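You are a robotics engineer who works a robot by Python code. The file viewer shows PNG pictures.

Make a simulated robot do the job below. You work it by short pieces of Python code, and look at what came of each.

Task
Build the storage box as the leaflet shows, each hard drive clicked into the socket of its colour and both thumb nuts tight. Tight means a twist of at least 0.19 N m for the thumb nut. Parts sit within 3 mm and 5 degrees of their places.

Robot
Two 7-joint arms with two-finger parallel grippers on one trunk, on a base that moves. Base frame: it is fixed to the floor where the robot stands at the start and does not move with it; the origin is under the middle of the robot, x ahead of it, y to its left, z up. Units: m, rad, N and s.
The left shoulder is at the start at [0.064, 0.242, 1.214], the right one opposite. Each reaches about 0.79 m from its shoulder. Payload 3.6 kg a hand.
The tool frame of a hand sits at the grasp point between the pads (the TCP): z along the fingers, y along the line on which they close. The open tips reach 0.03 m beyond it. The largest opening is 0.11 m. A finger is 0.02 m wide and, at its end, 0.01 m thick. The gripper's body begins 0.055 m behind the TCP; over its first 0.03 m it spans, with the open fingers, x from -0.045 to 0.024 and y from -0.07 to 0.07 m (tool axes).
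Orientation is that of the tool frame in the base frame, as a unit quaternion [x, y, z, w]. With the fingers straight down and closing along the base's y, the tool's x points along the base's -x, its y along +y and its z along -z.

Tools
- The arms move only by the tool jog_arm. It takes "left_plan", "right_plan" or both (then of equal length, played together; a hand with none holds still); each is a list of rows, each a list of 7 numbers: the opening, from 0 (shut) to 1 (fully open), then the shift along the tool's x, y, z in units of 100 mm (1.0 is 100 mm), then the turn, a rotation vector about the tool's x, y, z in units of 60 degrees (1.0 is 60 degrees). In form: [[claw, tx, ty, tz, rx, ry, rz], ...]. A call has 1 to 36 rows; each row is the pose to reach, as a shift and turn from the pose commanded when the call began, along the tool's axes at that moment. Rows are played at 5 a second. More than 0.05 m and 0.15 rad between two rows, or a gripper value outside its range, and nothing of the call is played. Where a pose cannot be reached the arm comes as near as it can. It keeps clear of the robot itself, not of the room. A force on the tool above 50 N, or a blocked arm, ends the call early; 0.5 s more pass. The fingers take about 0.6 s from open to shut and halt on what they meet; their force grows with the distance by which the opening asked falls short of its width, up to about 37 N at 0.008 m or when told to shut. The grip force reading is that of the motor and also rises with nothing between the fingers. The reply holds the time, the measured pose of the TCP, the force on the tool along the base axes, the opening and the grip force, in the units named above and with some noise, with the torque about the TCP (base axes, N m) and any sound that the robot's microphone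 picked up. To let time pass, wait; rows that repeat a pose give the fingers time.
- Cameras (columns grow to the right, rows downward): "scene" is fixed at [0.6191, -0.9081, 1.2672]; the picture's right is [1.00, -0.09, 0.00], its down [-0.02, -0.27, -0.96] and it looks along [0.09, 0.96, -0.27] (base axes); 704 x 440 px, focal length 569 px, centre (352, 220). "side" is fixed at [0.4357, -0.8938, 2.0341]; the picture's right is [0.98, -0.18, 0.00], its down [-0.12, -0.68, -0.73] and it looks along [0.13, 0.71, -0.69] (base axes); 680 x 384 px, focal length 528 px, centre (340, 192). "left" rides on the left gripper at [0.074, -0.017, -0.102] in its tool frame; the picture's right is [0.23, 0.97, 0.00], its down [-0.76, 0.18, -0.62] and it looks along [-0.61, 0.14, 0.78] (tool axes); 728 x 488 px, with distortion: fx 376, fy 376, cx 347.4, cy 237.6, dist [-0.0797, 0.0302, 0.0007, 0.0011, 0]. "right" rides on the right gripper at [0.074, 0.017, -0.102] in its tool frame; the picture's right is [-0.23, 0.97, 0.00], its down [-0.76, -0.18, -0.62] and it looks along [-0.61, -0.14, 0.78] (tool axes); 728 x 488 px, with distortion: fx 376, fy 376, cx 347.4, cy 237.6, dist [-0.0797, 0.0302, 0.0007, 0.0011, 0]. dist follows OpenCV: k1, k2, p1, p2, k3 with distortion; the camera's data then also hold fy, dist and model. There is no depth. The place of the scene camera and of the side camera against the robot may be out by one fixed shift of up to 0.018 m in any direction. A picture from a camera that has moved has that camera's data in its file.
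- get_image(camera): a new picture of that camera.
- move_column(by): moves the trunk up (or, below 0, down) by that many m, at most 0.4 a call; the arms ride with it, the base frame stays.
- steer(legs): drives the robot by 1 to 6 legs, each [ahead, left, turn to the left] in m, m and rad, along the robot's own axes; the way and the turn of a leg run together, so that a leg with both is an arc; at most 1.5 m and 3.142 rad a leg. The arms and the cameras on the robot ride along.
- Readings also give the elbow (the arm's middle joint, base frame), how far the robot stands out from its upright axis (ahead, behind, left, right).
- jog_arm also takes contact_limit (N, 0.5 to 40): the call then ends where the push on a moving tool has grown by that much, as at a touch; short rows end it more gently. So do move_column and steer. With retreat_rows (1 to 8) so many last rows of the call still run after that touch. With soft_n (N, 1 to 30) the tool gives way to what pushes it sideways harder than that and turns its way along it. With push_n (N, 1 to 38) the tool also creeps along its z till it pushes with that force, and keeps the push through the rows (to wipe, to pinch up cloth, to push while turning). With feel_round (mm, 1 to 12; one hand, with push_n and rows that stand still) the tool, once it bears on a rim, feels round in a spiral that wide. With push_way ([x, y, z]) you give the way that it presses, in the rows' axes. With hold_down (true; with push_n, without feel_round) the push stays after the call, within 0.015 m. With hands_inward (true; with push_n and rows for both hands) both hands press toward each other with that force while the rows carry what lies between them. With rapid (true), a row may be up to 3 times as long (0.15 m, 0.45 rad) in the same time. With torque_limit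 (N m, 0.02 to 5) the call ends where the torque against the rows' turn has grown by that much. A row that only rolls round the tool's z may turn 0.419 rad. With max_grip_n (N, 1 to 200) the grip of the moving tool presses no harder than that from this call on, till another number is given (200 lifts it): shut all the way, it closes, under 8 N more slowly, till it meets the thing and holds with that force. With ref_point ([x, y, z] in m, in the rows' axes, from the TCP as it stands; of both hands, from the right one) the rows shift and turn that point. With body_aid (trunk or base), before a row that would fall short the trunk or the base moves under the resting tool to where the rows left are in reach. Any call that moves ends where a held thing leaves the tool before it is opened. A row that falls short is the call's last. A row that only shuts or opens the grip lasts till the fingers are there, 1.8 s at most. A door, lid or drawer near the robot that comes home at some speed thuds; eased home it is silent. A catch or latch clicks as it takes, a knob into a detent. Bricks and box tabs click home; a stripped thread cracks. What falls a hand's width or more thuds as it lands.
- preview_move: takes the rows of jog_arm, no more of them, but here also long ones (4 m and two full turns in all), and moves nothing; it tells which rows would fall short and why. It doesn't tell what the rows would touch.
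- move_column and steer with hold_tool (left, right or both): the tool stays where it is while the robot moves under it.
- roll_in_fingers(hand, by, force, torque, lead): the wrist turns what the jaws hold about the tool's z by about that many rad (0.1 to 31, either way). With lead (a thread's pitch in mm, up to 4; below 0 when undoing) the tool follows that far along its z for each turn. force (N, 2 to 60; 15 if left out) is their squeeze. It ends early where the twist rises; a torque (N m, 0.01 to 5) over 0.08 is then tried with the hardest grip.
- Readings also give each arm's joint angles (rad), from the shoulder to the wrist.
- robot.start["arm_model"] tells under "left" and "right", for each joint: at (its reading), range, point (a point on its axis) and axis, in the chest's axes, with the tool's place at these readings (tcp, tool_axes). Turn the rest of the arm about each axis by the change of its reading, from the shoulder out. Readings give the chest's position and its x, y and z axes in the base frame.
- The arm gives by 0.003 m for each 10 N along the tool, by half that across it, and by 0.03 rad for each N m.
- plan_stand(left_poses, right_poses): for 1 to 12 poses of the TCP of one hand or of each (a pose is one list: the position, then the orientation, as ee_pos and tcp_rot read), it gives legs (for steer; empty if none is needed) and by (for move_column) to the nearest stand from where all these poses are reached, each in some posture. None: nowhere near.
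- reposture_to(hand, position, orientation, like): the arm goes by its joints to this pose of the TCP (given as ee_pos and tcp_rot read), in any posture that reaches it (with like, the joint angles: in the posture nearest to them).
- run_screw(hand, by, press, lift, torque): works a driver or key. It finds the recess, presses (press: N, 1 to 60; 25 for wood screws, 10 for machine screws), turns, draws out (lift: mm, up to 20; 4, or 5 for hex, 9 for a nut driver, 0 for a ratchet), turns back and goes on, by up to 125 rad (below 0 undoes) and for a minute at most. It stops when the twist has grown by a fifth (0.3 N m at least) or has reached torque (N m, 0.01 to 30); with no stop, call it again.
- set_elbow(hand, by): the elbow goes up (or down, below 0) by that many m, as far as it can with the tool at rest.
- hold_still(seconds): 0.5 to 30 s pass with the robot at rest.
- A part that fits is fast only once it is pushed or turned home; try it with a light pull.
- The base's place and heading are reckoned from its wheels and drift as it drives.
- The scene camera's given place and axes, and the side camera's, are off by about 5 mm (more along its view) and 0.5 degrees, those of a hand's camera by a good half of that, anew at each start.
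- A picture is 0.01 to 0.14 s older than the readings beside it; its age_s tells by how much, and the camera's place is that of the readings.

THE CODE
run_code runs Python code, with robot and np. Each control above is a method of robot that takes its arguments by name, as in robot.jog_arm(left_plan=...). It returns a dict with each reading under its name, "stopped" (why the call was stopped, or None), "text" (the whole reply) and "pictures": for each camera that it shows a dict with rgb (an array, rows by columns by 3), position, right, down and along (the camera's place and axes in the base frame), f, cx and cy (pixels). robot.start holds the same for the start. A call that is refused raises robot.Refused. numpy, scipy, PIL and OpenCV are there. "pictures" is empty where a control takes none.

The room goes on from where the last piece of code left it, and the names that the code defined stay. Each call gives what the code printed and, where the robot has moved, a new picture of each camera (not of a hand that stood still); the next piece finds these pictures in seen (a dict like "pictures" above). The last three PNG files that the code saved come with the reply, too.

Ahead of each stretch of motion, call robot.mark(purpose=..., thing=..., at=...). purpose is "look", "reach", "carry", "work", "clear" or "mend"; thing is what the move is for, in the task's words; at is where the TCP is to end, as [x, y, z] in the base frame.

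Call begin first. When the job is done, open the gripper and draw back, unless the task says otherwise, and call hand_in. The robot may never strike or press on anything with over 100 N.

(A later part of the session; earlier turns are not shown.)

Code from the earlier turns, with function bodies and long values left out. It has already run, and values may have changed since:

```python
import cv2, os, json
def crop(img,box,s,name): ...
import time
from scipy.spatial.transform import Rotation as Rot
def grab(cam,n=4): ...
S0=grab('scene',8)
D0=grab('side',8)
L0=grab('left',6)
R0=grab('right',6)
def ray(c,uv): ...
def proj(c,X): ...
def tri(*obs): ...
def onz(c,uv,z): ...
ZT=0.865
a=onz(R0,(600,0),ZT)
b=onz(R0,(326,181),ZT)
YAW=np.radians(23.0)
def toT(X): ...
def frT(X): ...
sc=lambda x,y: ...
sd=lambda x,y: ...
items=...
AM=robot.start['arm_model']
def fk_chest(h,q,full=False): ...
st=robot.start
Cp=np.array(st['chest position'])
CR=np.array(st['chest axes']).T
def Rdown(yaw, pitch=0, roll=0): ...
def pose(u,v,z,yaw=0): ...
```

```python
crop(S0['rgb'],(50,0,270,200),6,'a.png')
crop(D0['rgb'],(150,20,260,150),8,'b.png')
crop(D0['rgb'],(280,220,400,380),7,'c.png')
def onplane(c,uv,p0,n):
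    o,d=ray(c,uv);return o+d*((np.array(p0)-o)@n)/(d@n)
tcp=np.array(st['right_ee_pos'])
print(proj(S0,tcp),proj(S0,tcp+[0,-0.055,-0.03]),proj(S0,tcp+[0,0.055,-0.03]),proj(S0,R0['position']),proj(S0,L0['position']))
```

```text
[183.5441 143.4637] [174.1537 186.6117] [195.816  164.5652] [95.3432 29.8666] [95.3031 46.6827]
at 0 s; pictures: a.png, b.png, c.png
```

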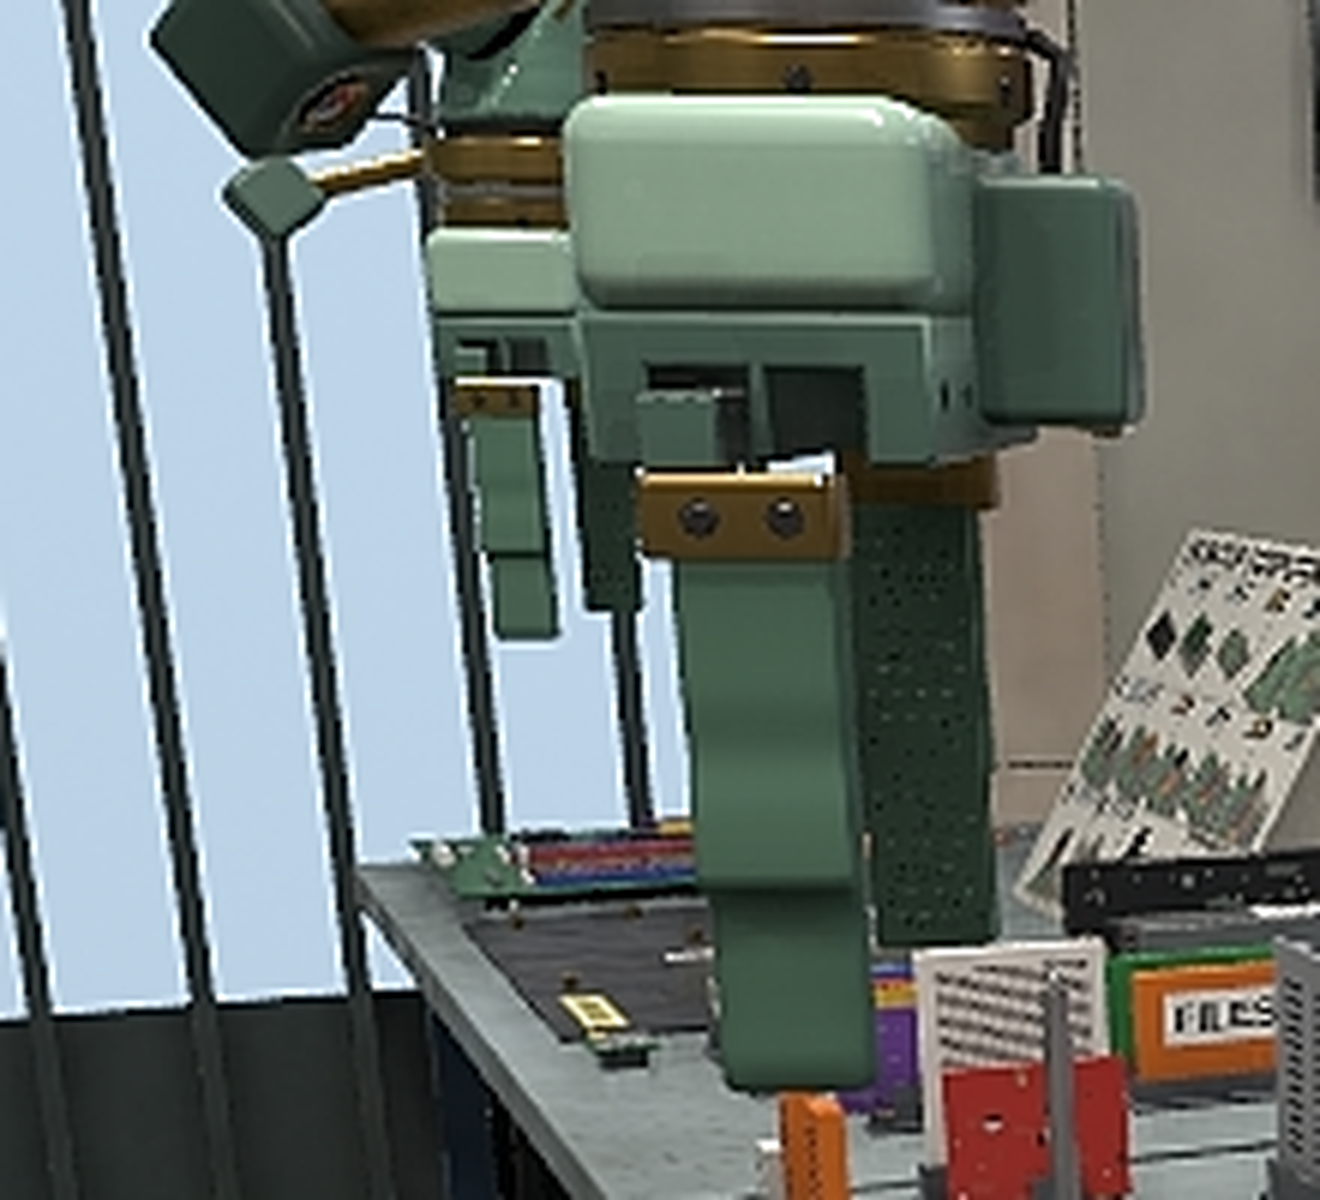

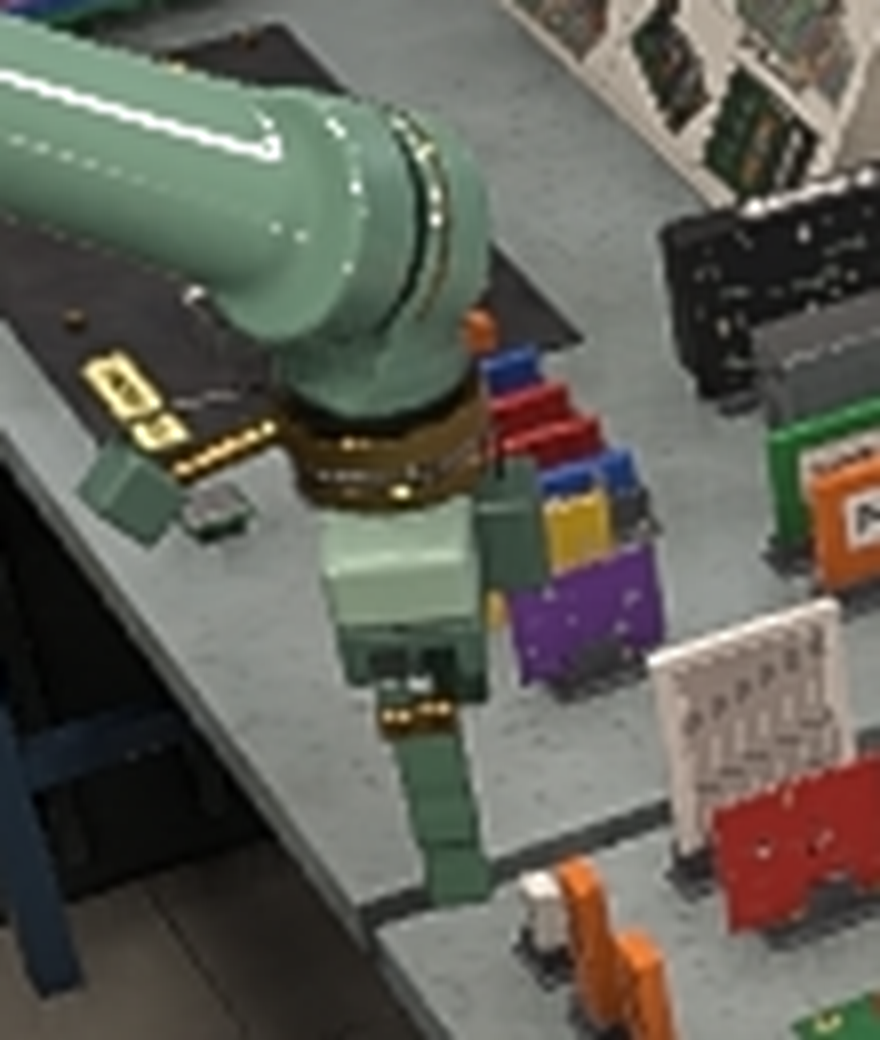

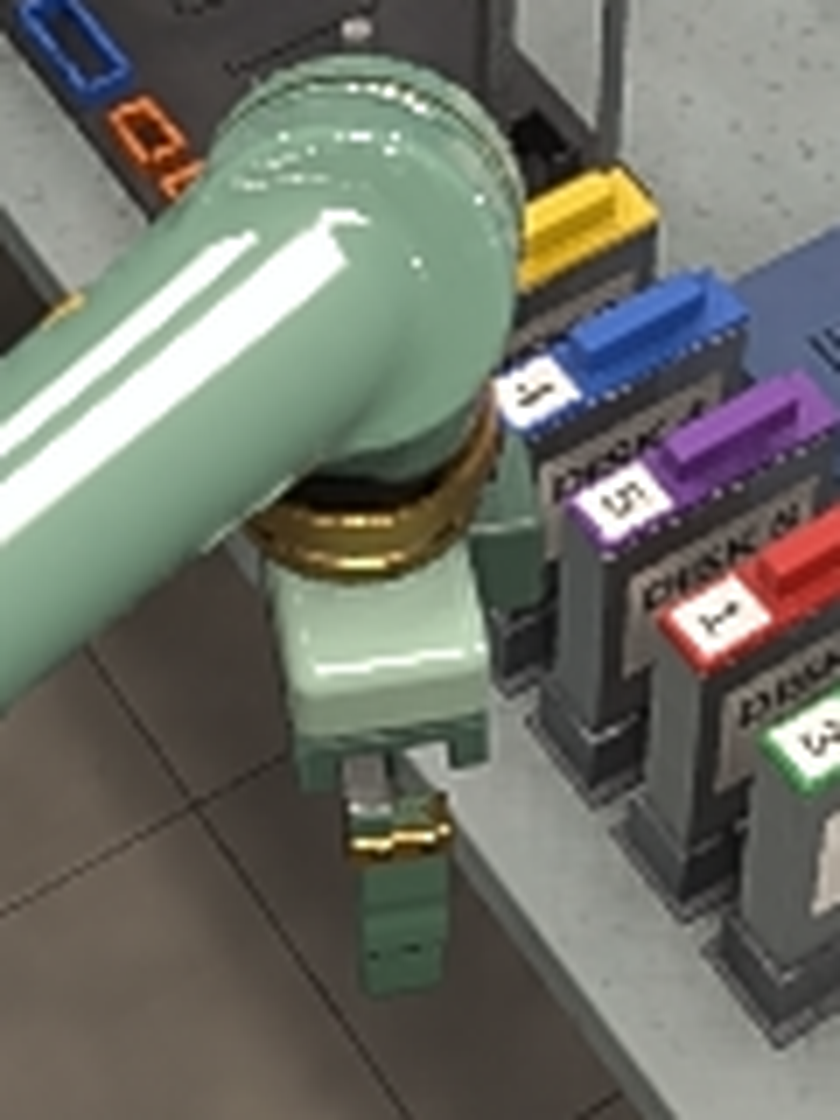

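```python
robot.mark(purpose='reach',thing='storage box base and its parts',at=[0.42,0.40,1.19])
r=robot.steer(legs=[[0.188,-0.02,0.142]])
print(r['text'])
last=r
```

```text
time_s: 2.8
left_ee_pos: [0.4118, 0.4009, 1.1939]
left_tcp_rot: [-0.071, 0.997, 0.001, 0.001]
left_wrist_force: [0.0, -0.1, -0.8]
left_moment: [-0.01, -0.07, -0.02]
left_width: 0.1101
left_gripper_force: 0.1
left_joint angles: [0.506, 2.382, -0.157, 2.285, 2.824, -1.588, 0.857]
left_elbow: [0.1302, 0.4518, 1.4312]
right_ee_pos: [0.7405, -0.2872, 1.1921]
right_tcp_rot: [-0.07, 0.998, 0.0, 0.0]
right_wrist_force: [0.1, 0.3, -0.4]
right_moment: [0.03, 0.0, 0.01]
right_width: 0.11
right_gripper_force: 0.1
right_joint angles: [2.229, 0.911, -1.84, 1.447, -2.054, 2.211, 2.88]
right_elbow: [0.5011, -0.4381, 1.3139]
trunk travel left (down, up): [-0.33, 0.433]
robot x, y, heading: [0.1864, -0.0063, 0.145]
stands out: [0.557, 0.327, 0.535, 0.541]
chest position: [0.2312, 0.0002, 1.2175]
chest axes: [[0.9826, 0.1398, -0.122], [-0.1408, 0.99, 0.0002], [0.1208, 0.017, 0.9925]]
at 3 s; pictures: scene, right, left, side
```

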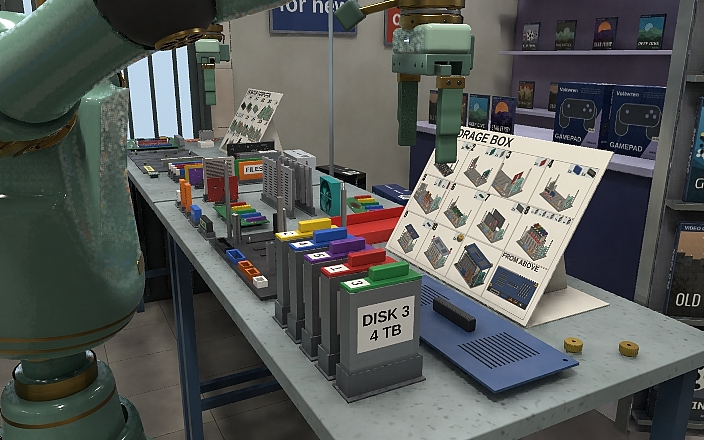

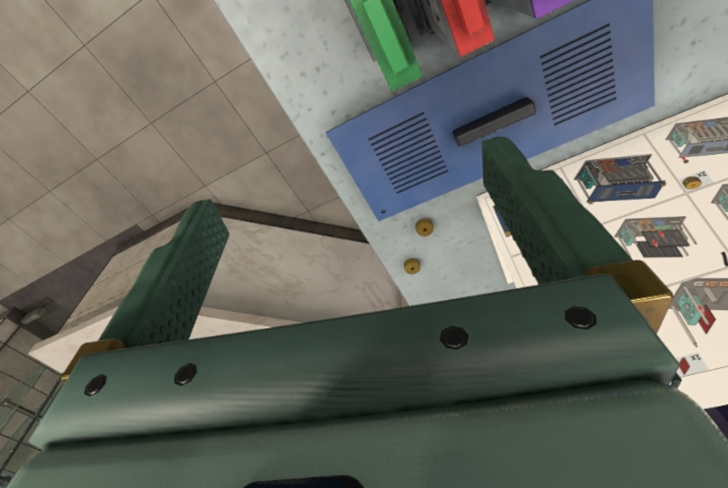

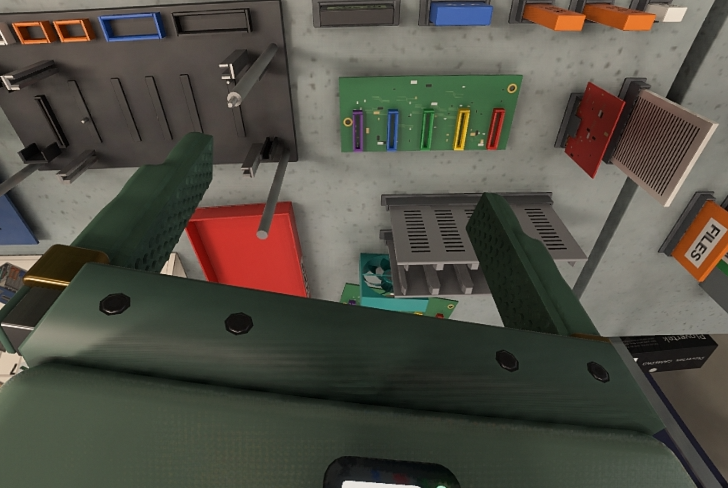

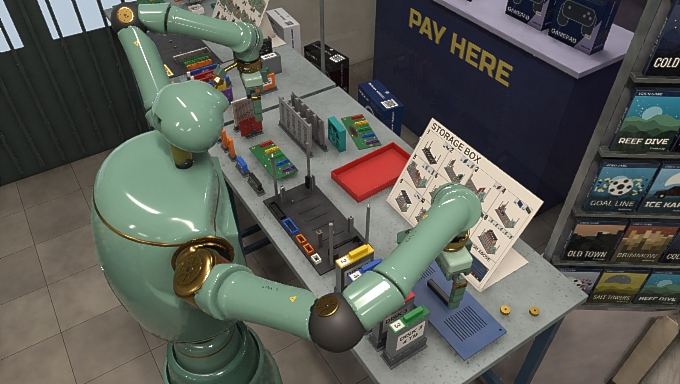

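```python
L1=grab('left',6);R1=grab('right',6)
from scipy.spatial.transform import Slerp
def cur(h,r=None):
    r=r or last;return np.array(r[h+'_ee_pos'],float),Rot.from_quat(r[h+'_tcp_rot'])
def camT(h,c,r):
    p,R=cur(h,r);Rc=np.stack([c['right'],c['down'],c['along']],1)
    return R.inv().apply(np.array(c['position'])-p),R.as_matrix().T@Rc
CAMN={}
for h,c in(('left',L1),('right',R1)):
    t,M=camT(h,c,last);print(h,t);print(M.T)
    CAMN[h]=(t,Rot.from_matrix(M))
def path(p0,R0,g0,wps,vmax=0.04,wmax=0.12,blend=0.04,ease=2,gspan=None):
    """wps: list of (pos,Rot,grip); returns list of (pos,Rot,grip) rows on a rounded, eased path"""
    Ps=[np.array(p0,float)]+[np.array(w[0],float) for w in wps];Rs=[R0]+[w[1] for w in wps];G=[g0]+[w[2] for w in wps]
    cost=[max(np.linalg.norm(Ps[i+1]-Ps[i])/vmax,(Rs[i].inv()*Rs[i+1]).magnitude()/wmax,1e-3) for i in range(len(wps))]
    T=np.r_[0,np.cumsum(cost)];sl=Slerp(T,Rot.concatenate(Rs));Ps=np.array(Ps)
    def lin(t):
        t=np.clip(t,0,T[-1]);return np.stack([np.interp(t,T,Ps[:,k]) for k in range(3)],-1)
    b=blend/vmax
    n=max(1,int(np.ceil(T[-1]+ease)));
    w=np.ones(n)
    for i in range(min(ease,n//2)): w[i]=w[n-1-i]=(i+1)/(ease+1)
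    ts=np.cumsum(w)/w.sum()*T[-1];out=[]
    for t in ts:
        t=min(t,T[-1]);bb=min(b,t,T[-1]-t);ss=np.linspace(t-bb,t+bb,9)
        out.append((lin(ss).mean(0),sl(np.clip(ss,0,T[-1])).mean(),float(np.interp(t,T,G))))
    return out
def torows(p0,R0,pts):
    return [[float(np.clip(g,0,1))]+list(map(float,R0.inv().apply(p-p0)/0.1))+list(map(float,(R0.inv()*R).as_rotvec()/np.radians(60))) for p,R,g in pts]
GR={'left':1.0,'right':1.0}
def plan(h,wps,hold=0,**k):
    p0,R0=cur(h);pts=path(p0,R0,GR[h],wps,**k);pts+= [pts[-1]]*hold;return torows(p0,R0,pts),pts
def brief(r,h):
    p,R=cur(h,r);E=(Rdown(YAW).inv()*R).as_rotvec()
    print(f"t={r['time_s']} {h} T={toT(p)} rotvec={np.degrees(E).round(2)} F={toT(r[h+'_wrist_force']).round(1)} M={toT(r[h+'_moment']).round(2)} w={r[h+'_width']} gf={r[h+'_gripper_force']} stopped={r['stopped']}")
    ex=[l for l in r['text'].split('\n') if not l.startswith(('time_s','left_','right_','trunk travel','robot x','stands out','chest '))]
    if ex: print('  ',ex)
def go(h,wps,hold=0,opts={},**k):
    global last
    rows,pts=plan(h,wps,hold,**k)
    r=robot.jog_arm(**{h+'_plan':rows},**opts);last=r;GR[h]=rows[-1][0];brief(r,h);return r
def prev(h,wps,**k):
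    rows,pts=plan(h,wps,**k);r=robot.preview_move(**{h+'_plan':rows});print(len(rows),r['text']);return r
def toolfromcam(h,pos,along,right):
    along=np.array(along)/np.linalg.norm(along);right=np.array(right)-along*(along@right);right/=np.linalg.norm(right)
    Rc=Rot.from_matrix(np.stack([right,np.cross(along,right),along],1));t,M=CAMN[h];R=Rc*M.inv();return pos-R.apply(t),R
def leafcam(x,y,d):
    return frT(np.array([0.825+0.5*y-0.866*d,-0.087-x,0.879+0.866*y+0.5*d]))
pA,RA=toolfromcam('right',leafcam(0.21,0.25,0.25),frT([0.866,0,-0.5]),frT([0,1,0]))
print(toT(pA),toT(RA.apply([0,0,1])))
prev('right',[(pA,RA,1)])
```

```text
left [ 0.073  -0.0159 -0.1024]
[[ 0.2274  0.9738  0.0013]
 [-0.7628  0.1789 -0.6213]
 [-0.6052  0.1403  0.7835]]
right [ 0.0729  0.019  -0.1038]
[[-0.2269  0.9739 -0.0004]
 [-0.7625 -0.1779 -0.6221]
 [-0.6059 -0.1409  0.7829]]
[ 0.8416 -0.299   1.1516] [ 0.367  -0.0004 -0.9302]
12 right hand would fall short: row 11, 12 (row 11: the arm is stretched; short by 0.006 m and 0.0 rad; no clear posture reaches the last pose from here; it does with the base 0.1 m ahead and 0.0 to the left; it does with the tool turned by [0.297, -0.419, 0.035] rad about the base axes; with body_aid the robot looks for a place from which the rows are in reach)
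at 3 s; pictures: scene, side
```

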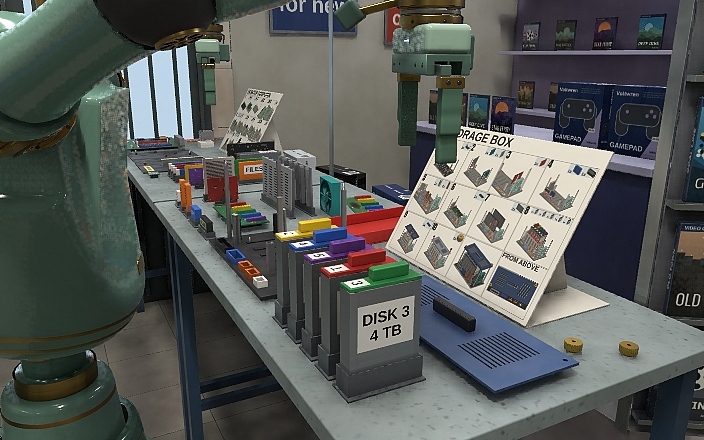

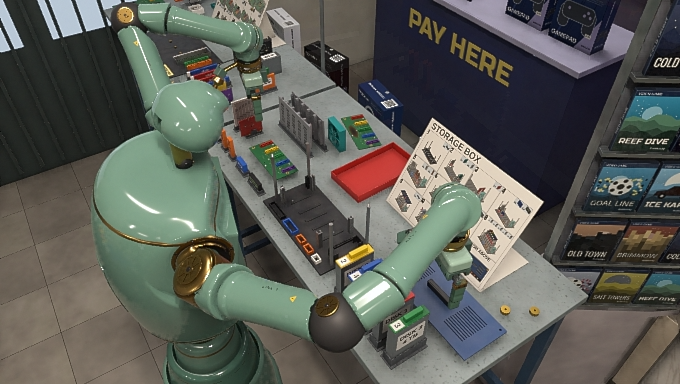

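```python
a=np.radians(20)
pA,RA=toolfromcam('right',leafcam(0.20,0.20,0.25),frT([np.cos(a),0,-np.sin(a)]),frT([0,1,0]))
print(toT(pA),toT(RA.apply([0,0,1])),toT(leafcam(0.20,0.20,0.25)))
r=prev('right',[(pA,RA,1)])
if 'fall short' not in r['text']:
    robot.mark(purpose='look',thing='leaflet',at=list(map(float,pA)))
    go('right',[(pA,RA,1)])
    R2=grab('right',8)
    im=np.ascontiguousarray(R2['rgb'][::-1,::-1])
    crop(im,(0,150,728,488),2.2,'a.png')
```

```text
[ 0.8269 -0.289   1.1281] [ 0.523  -0.0004 -0.8523] [ 0.7085 -0.287   1.1772]
12 every row is in reach
t=5.7 right T=[ 0.829  -0.2878  1.1282] rotvec=[  3.59 -31.06 -12.72] F=[-0.2  0.6  0.3] M=[-0.01  0.    0.01] w=0.11 gf=0.1 stopped=None
   ["right joints allow a turn about the tool's z of: [0.175, -6.109]"]
at 6 s; pictures: scene, right, side, a.png
```

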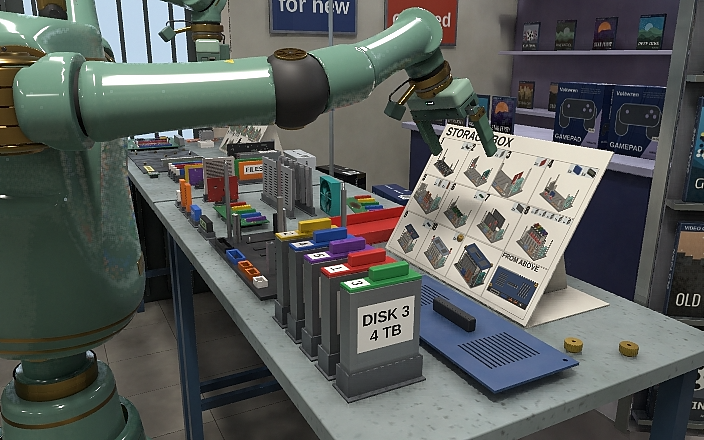

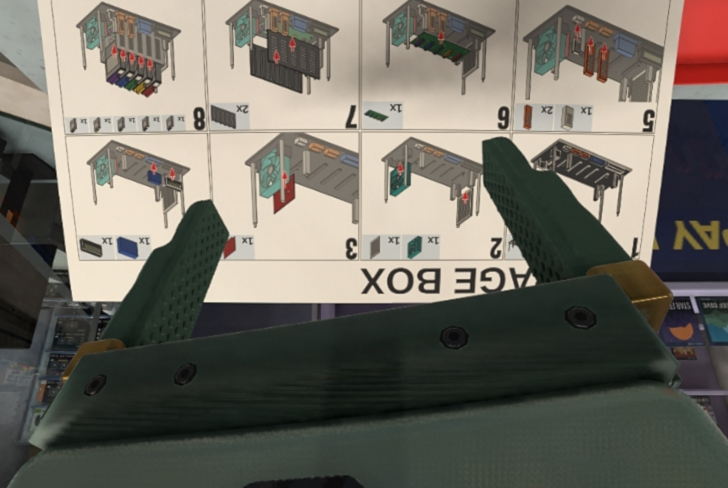

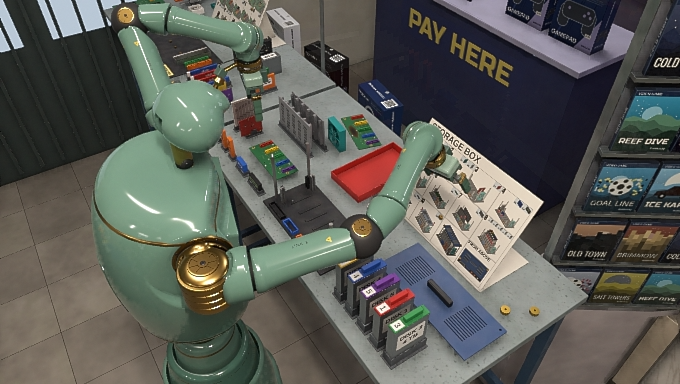

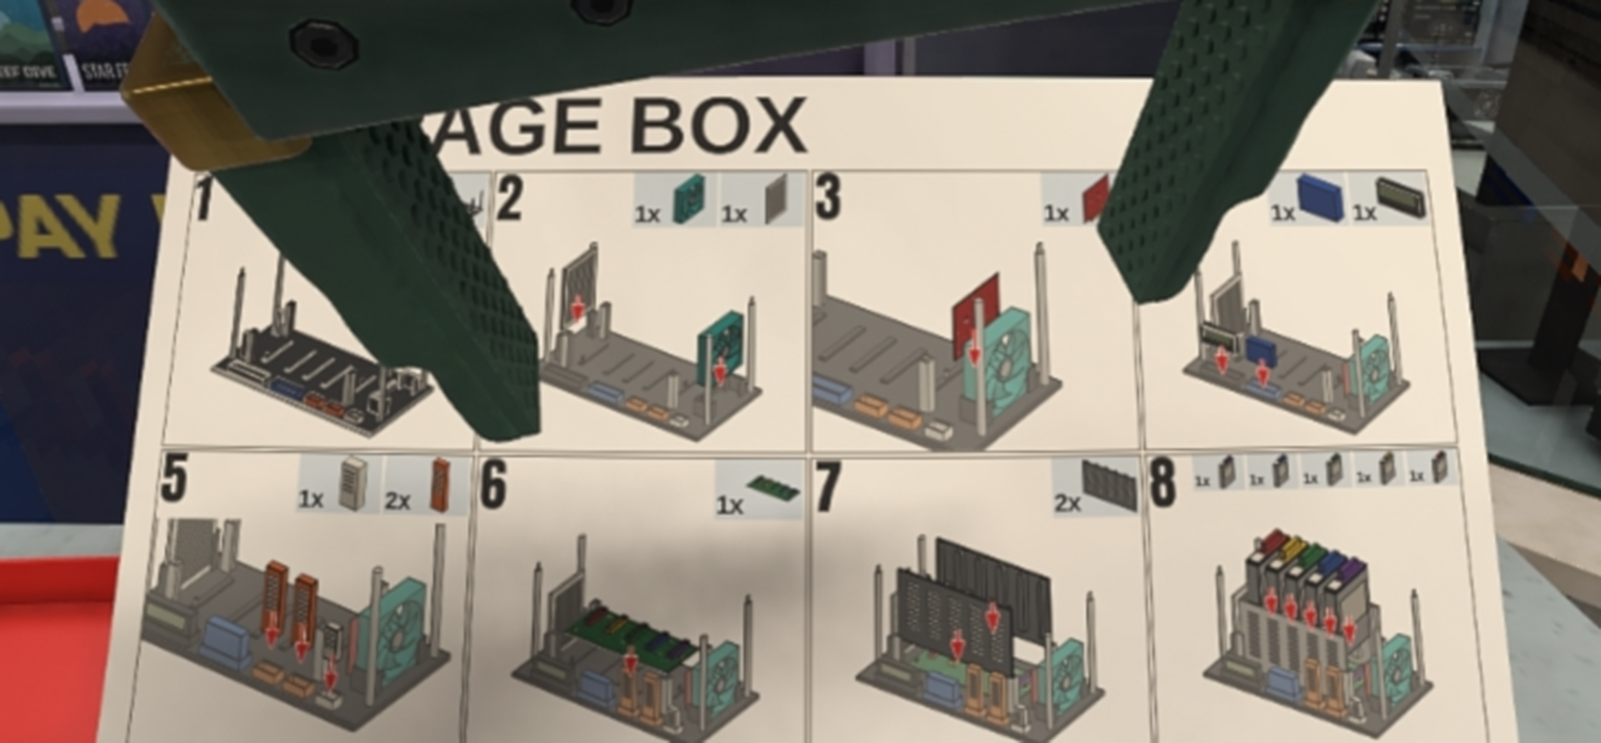

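```python
R2=grab('right',16)
im=np.ascontiguousarray(R2['rgb'][::-1,::-1])
def sharp(im,s=1.0,a=1.0):
    b=cv2.GaussianBlur(im.astype(np.float32),(0,0),s);return np.clip(im+a*(im-b),0,255).astype(np.uint8)
im=sharp(im,1.2,1.2)
crop(im,(222,225,520,358),5.3,'a.png')
crop(im,(50,352,370,488),5,'b.png')
crop(im,(365,352,680,488),5,'c.png')
```

```text
at 6 s; pictures: a.png, b.png, c.png
```

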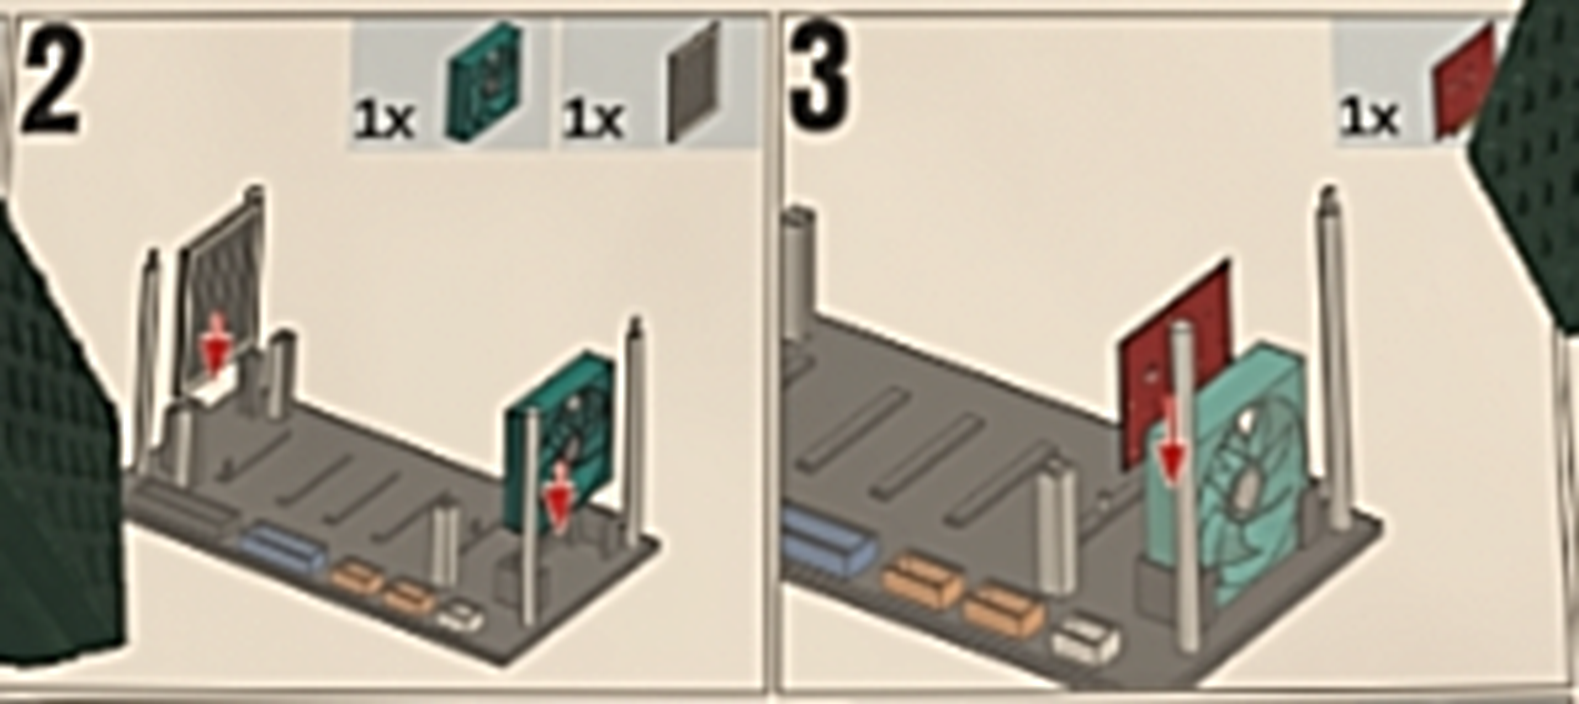

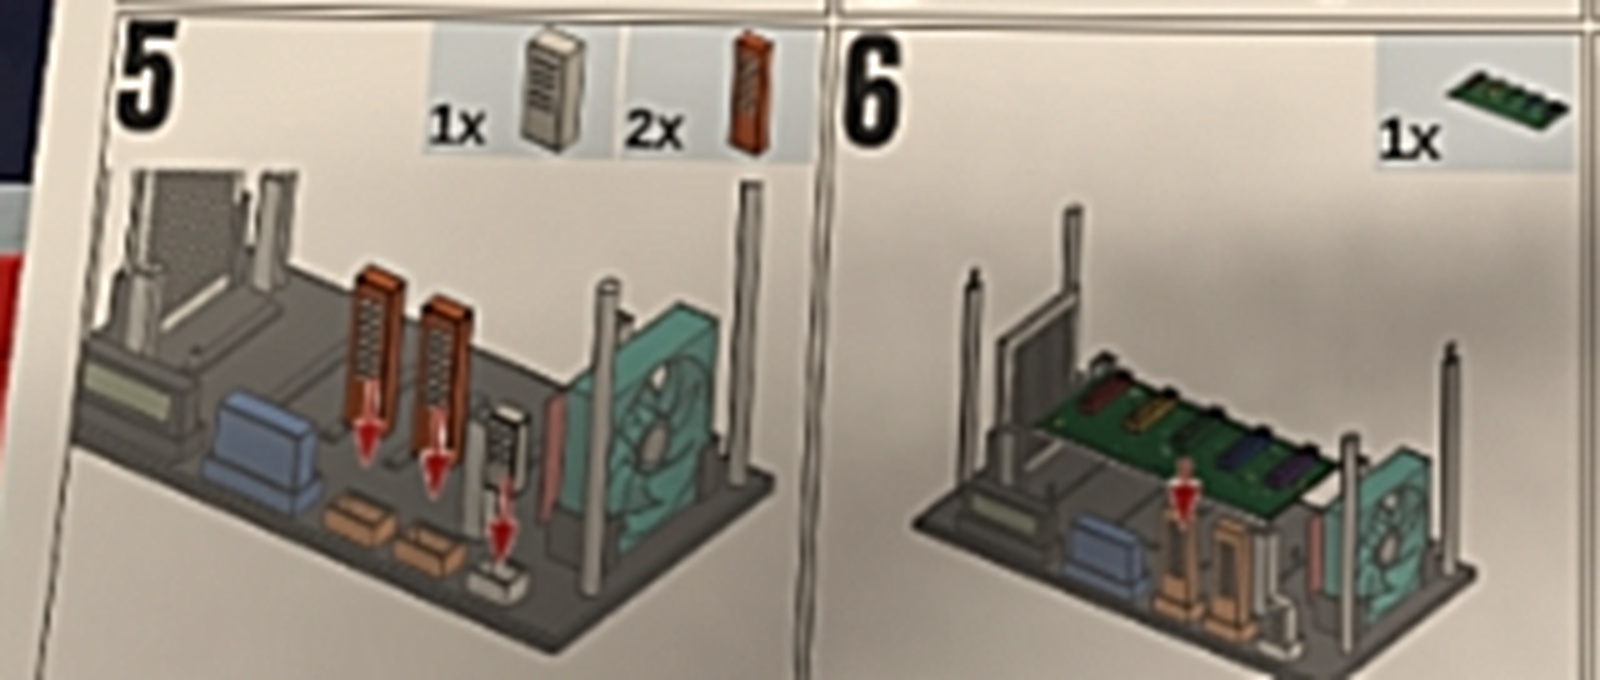

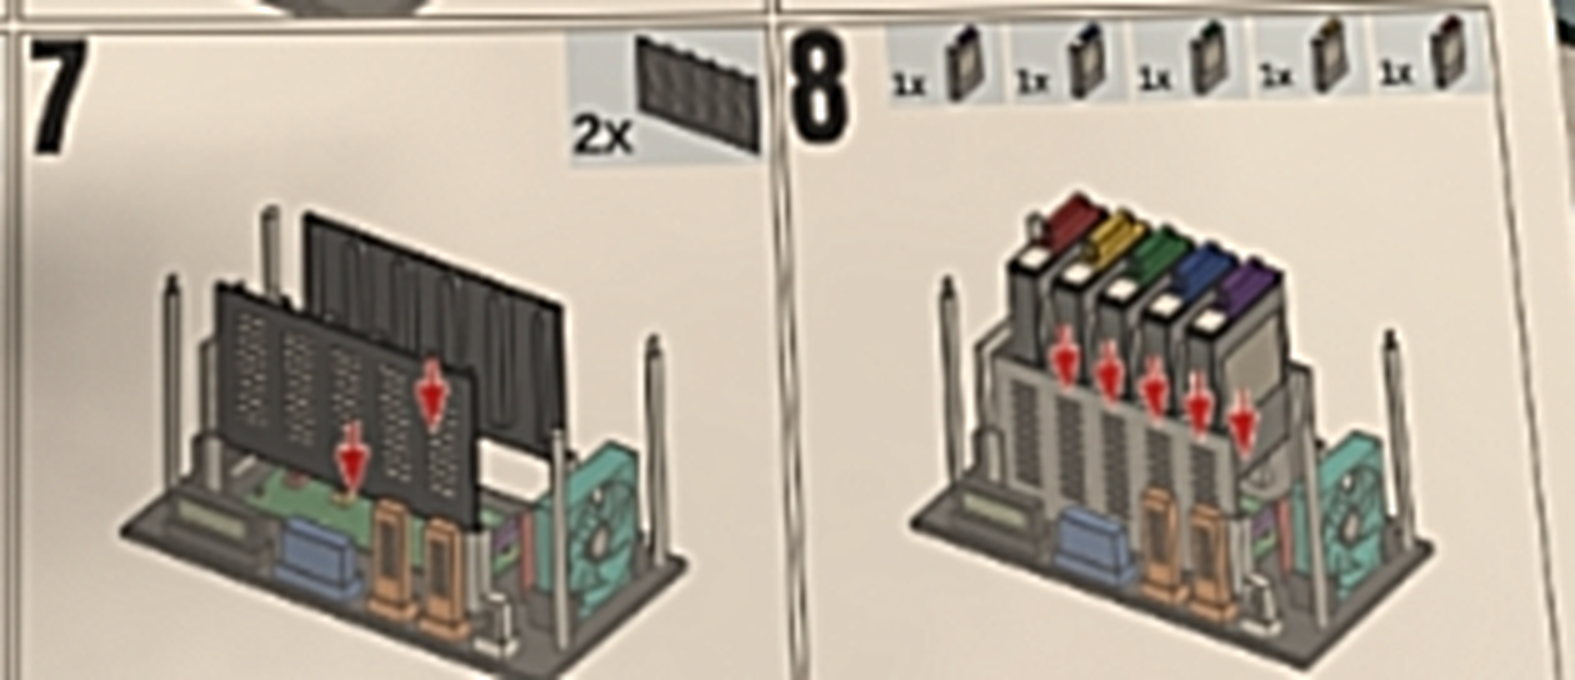

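```python
im=np.ascontiguousarray(L1['rgb'])
def gam(im,g=0.7): return (255*(im/255.)**g).astype(np.uint8)
crop(gam(im),(0,0,320,250),4.6,'a.png')
crop(im,(300,0,728,330),3.5,'b.png')
im=np.ascontiguousarray(sharp(R1['rgb'],1.2,1.0)[::-1,::-1])
crop(im,(0,110,420,488),3.4,'c.png')
```

```text
at 6 s; pictures: a.png, b.png, c.png
```

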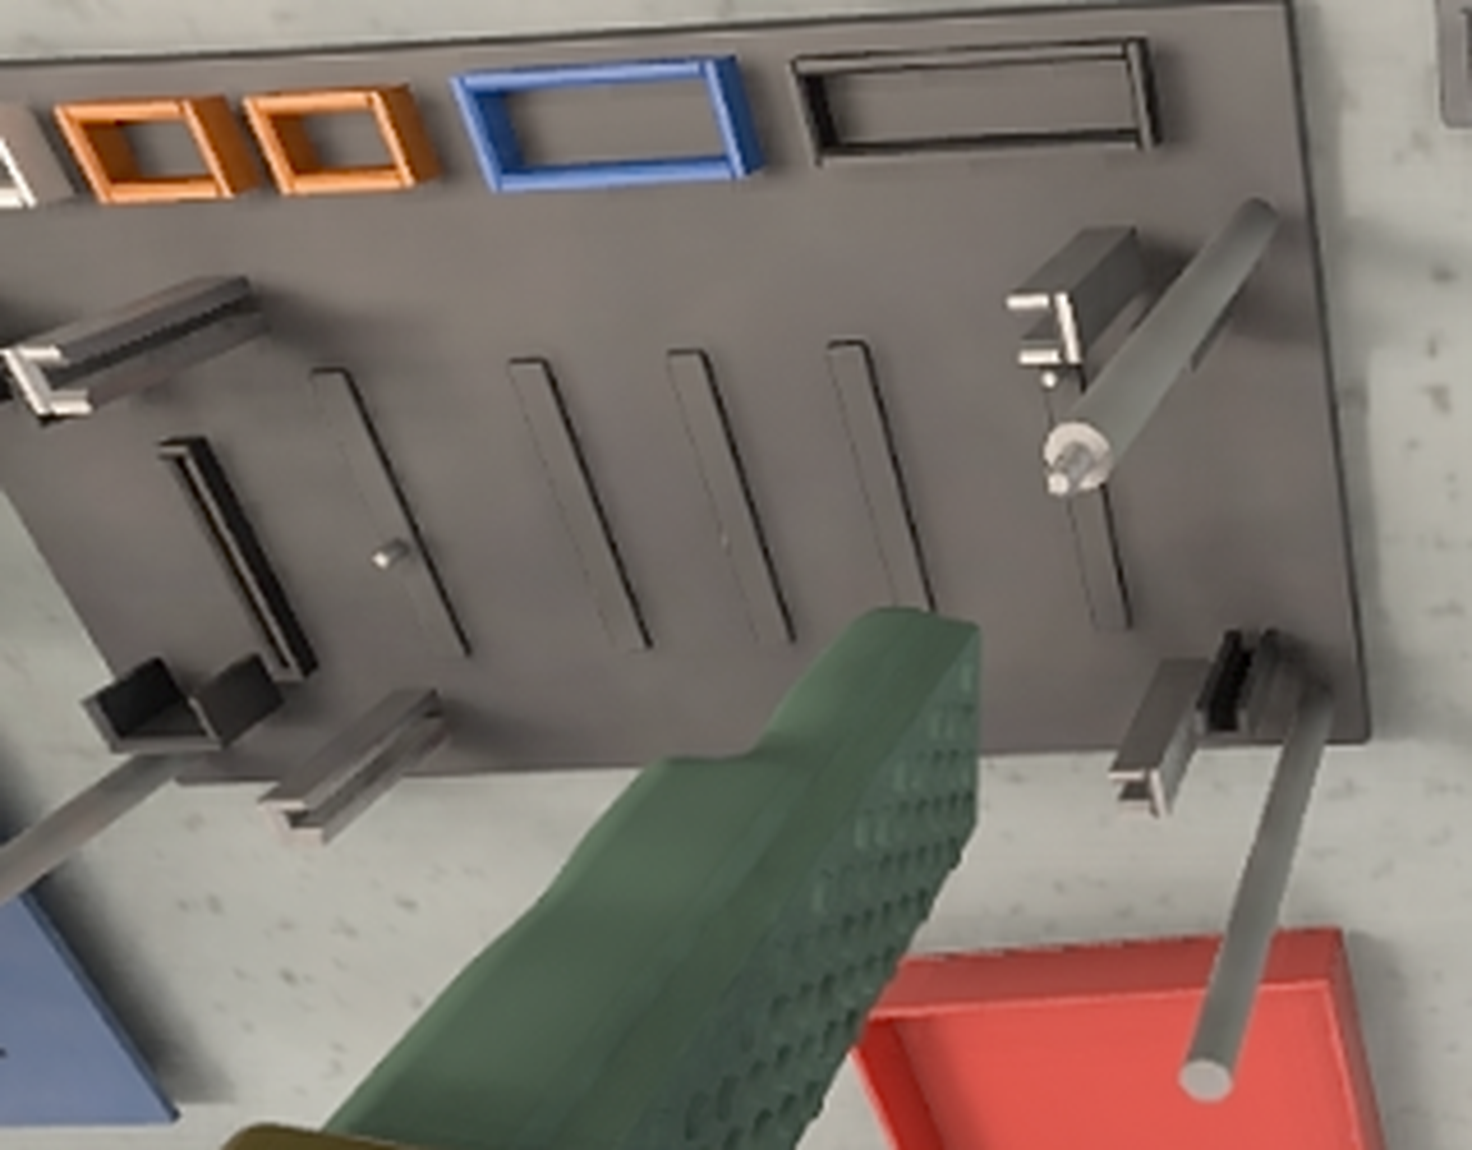

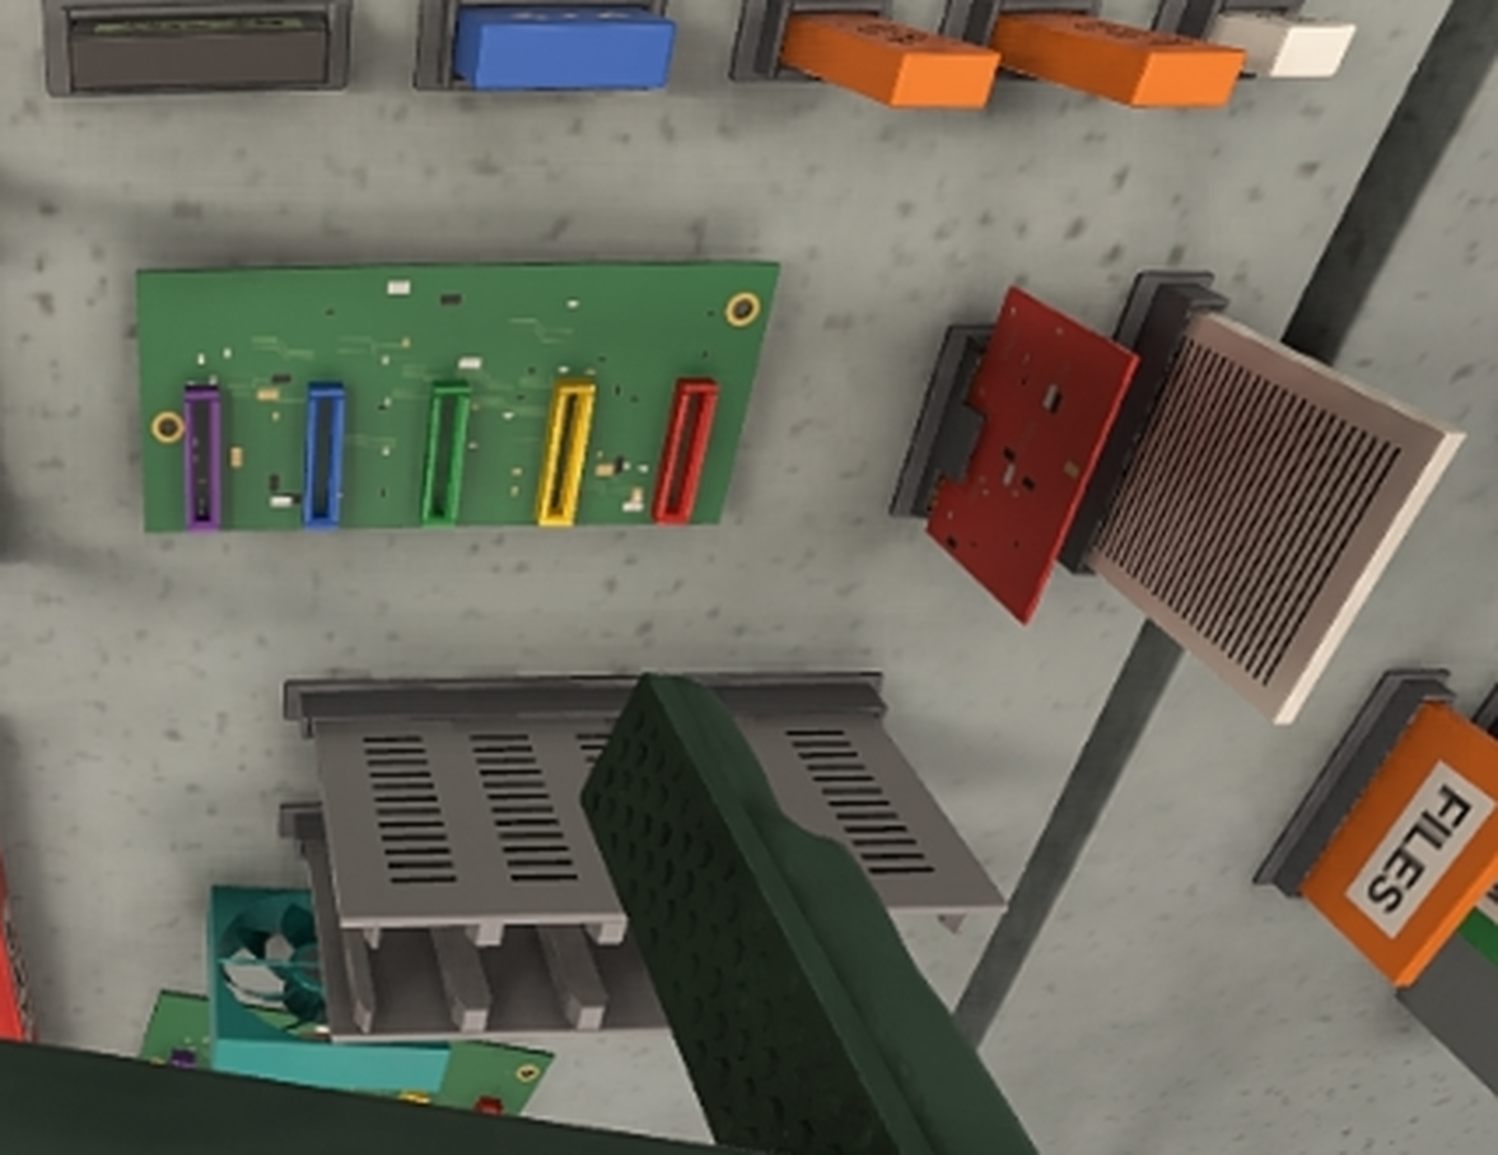

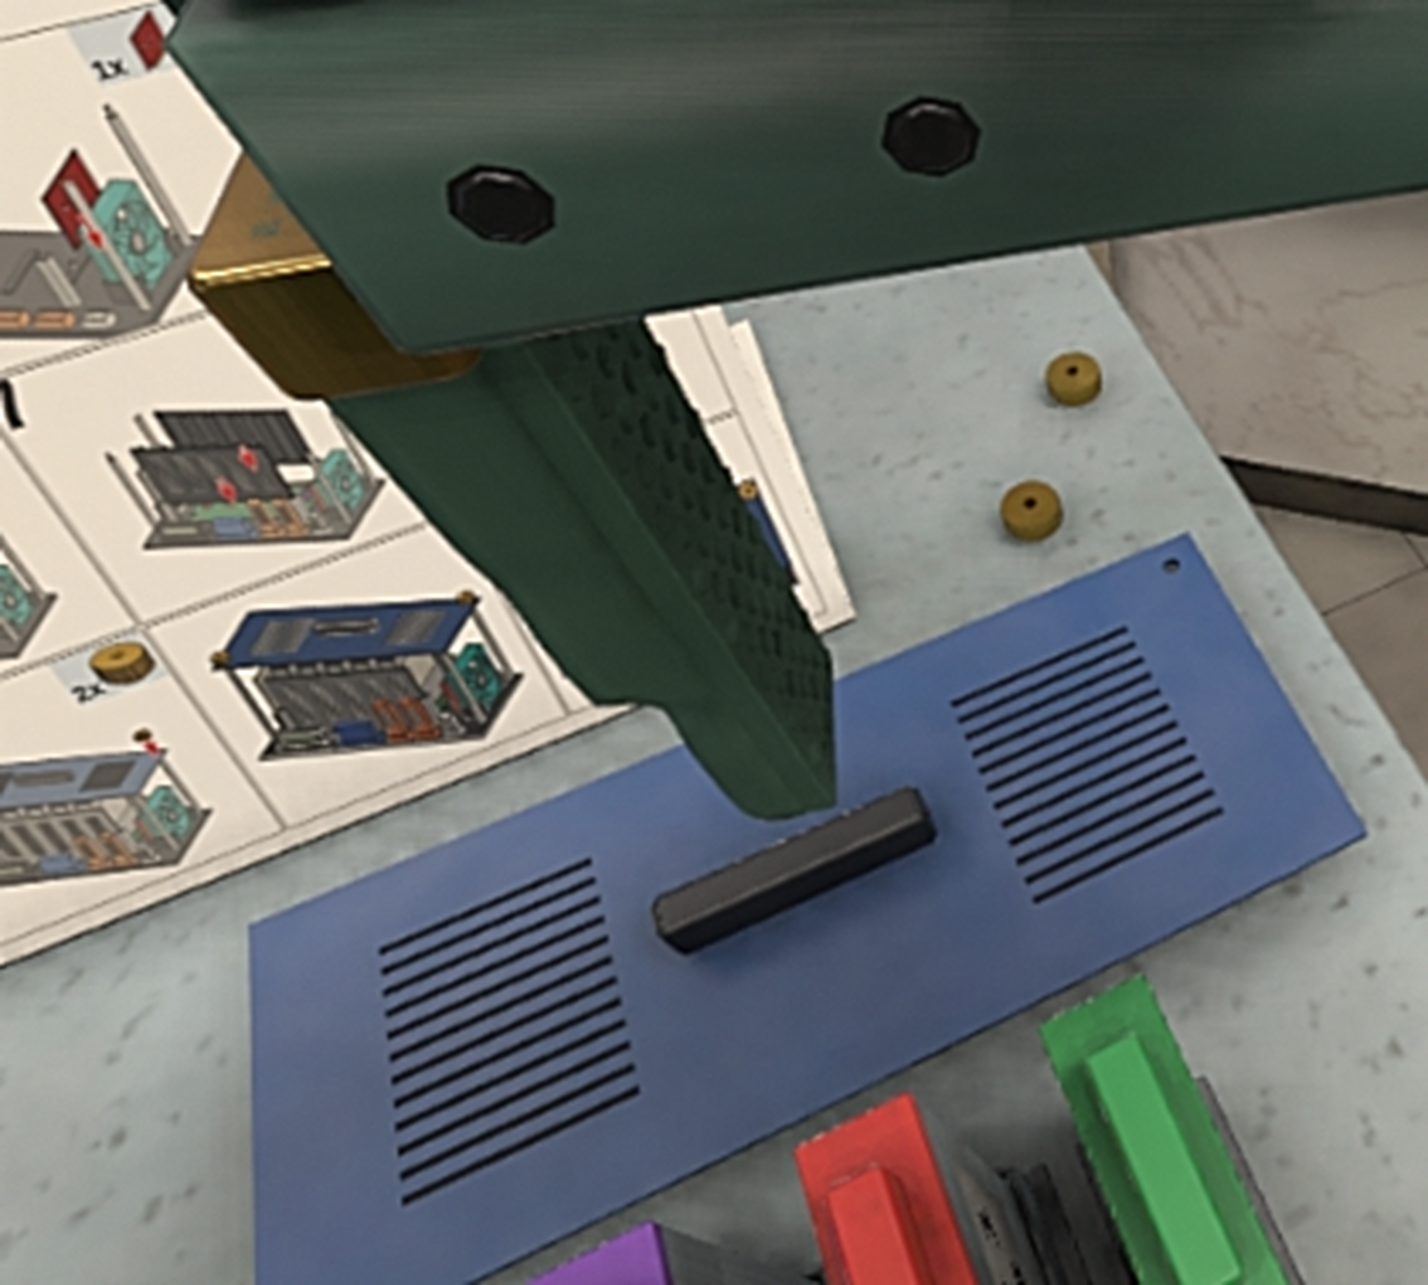

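```python
t0=time.time()
for i in range(5):
    p=robot.get_image(camera='left')['pictures']['left'];print(p['position'],p['right'],p['along'],p['age_s'])
print(time.time()-t0)
print(L1['position'],L1['right'],L1['along'])
print(last['text'])
print(last['left_ee_pos'],last['left_tcp_rot'])
print(os.cpu_count())
```

```text
[0.3421 0.3751 1.2958] [-0.363   0.9318 -0.0001] [ 0.5804  0.226  -0.7822] 0.031
[0.3421 0.3751 1.2958] [-0.363   0.9318 -0.0001] [ 0.5804  0.226  -0.7822] 0.031
[0.3421 0.3751 1.2958] [-0.363   0.9318 -0.0001] [ 0.5804  0.226  -0.7822] 0.031
[0.3421 0.3751 1.2958] [-0.363   0.9318 -0.0001] [ 0.5804  0.226  -0.7822] 0.031
[0.3421 0.3751 1.2958] [-0.363   0.9318 -0.0001] [ 0.5804  0.226  -0.7822] 0.031
4.589341402053833
[0.3416 0.3746 1.2961] [-0.3631  0.9317 -0.    ] [ 0.5807  0.2263 -0.7819]
time_s: 5.7
left_ee_pos: [0.4123, 0.4013, 1.1935]
left_tcp_rot: [-0.071, 0.997, 0.001, 0.001]
left_wrist_force: [0.8, 0.1, 0.0]
left_moment: [0.01, 0.01, 0.03]
left_width: 0.1101
left_gripper_force: 0.1
left_joint angles: [0.508, 2.386, -0.157, 2.283, 2.827, -1.59, 0.853]
left_elbow: [0.1302, 0.4518, 1.4312]
right_ee_pos: [0.8756, 0.059, 1.1282]
right_tcp_rot: [-0.298, 0.916, 0.023, 0.268]
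right_wrist_force: [-0.4, 0.5, 0.3]
right_moment: [-0.01, 0.0, 0.01]
right_width: 0.11
right_gripper_force: 0.1
right_joint angles: [1.705, 0.079, -1.26, 0.897, -2.517, 1.609, 2.967]
right_elbow: [0.5944, -0.187, 1.2244]
right joints allow a turn about the tool's z of: [0.175, -6.109]
trunk travel left (down, up): [-0.33, 0.433]
robot x, y, heading: [0.1862, -0.0063, 0.145]
stands out: [0.74, 0.327, 0.535, 0.315]
chest position: [0.2313, 0.0004, 1.2154]
chest axes: [[0.9825, 0.1396, -0.1233], [-0.1407, 0.99, -0.0001], [0.1221, 0.0174, 0.9924]]
[0.4123, 0.4013, 1.1935] [-0.071, 0.997, 0.001, 0.001]
2
at 6 s; pictures: none, as the robot has not moved
```

```python
L1b=grab('left',6)
g1=cv2.cvtColor(L1['rgb'],cv2.COLOR_RGB2GRAY);g2=cv2.cvtColor(L1b['rgb'],cv2.COLOR_RGB2GRAY)
m=np.zeros_like(g1);m[5:125,20:700]=255
pts=cv2.goodFeaturesToTrack(g1,60,0.02,12,mask=m)
p2,s,e=cv2.calcOpticalFlowPyrLK(g1,g2,pts,None,winSize=(21,21),maxLevel=1)
d=(p2-pts)[:,0];pred=np.array([proj(L1b,onz(L1,p,0.89))-p for p in pts[:,0]])
print(d.mean(0),d.std(0),pred.mean(0),pred.std(0))
for r_,c in((robot.start,L0),(last,L1b)):
    print(camT('left',c,r_)[0])
print(camT('right',R0,robot.start)[0],camT('right',R2,last)[0])
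Cp=np.array(last['chest position']);CR=np.array(last['chest axes']).T
for h in('left','right'):
    p,R=fk_chest(h,last[h+'_joint angles']);print(Cp+CR@p,last[h+'_ee_pos'])
```

```text
[-0.1252 -0.3917] [0.3223 0.1474] [-0.1582 -0.3991] [0.3488 0.0902]
[ 0.0733 -0.0177 -0.1015]
[ 0.073  -0.0158 -0.1025]
[ 0.075   0.0172 -0.103 ] [ 0.0737  0.0186 -0.1033]
[0.4107 0.402  1.1938] [0.4123, 0.4013, 1.1935]
[0.8742 0.0582 1.1288] [0.8756, 0.059, 1.1282]
at 6 s; pictures: none, as the robot has not moved
```

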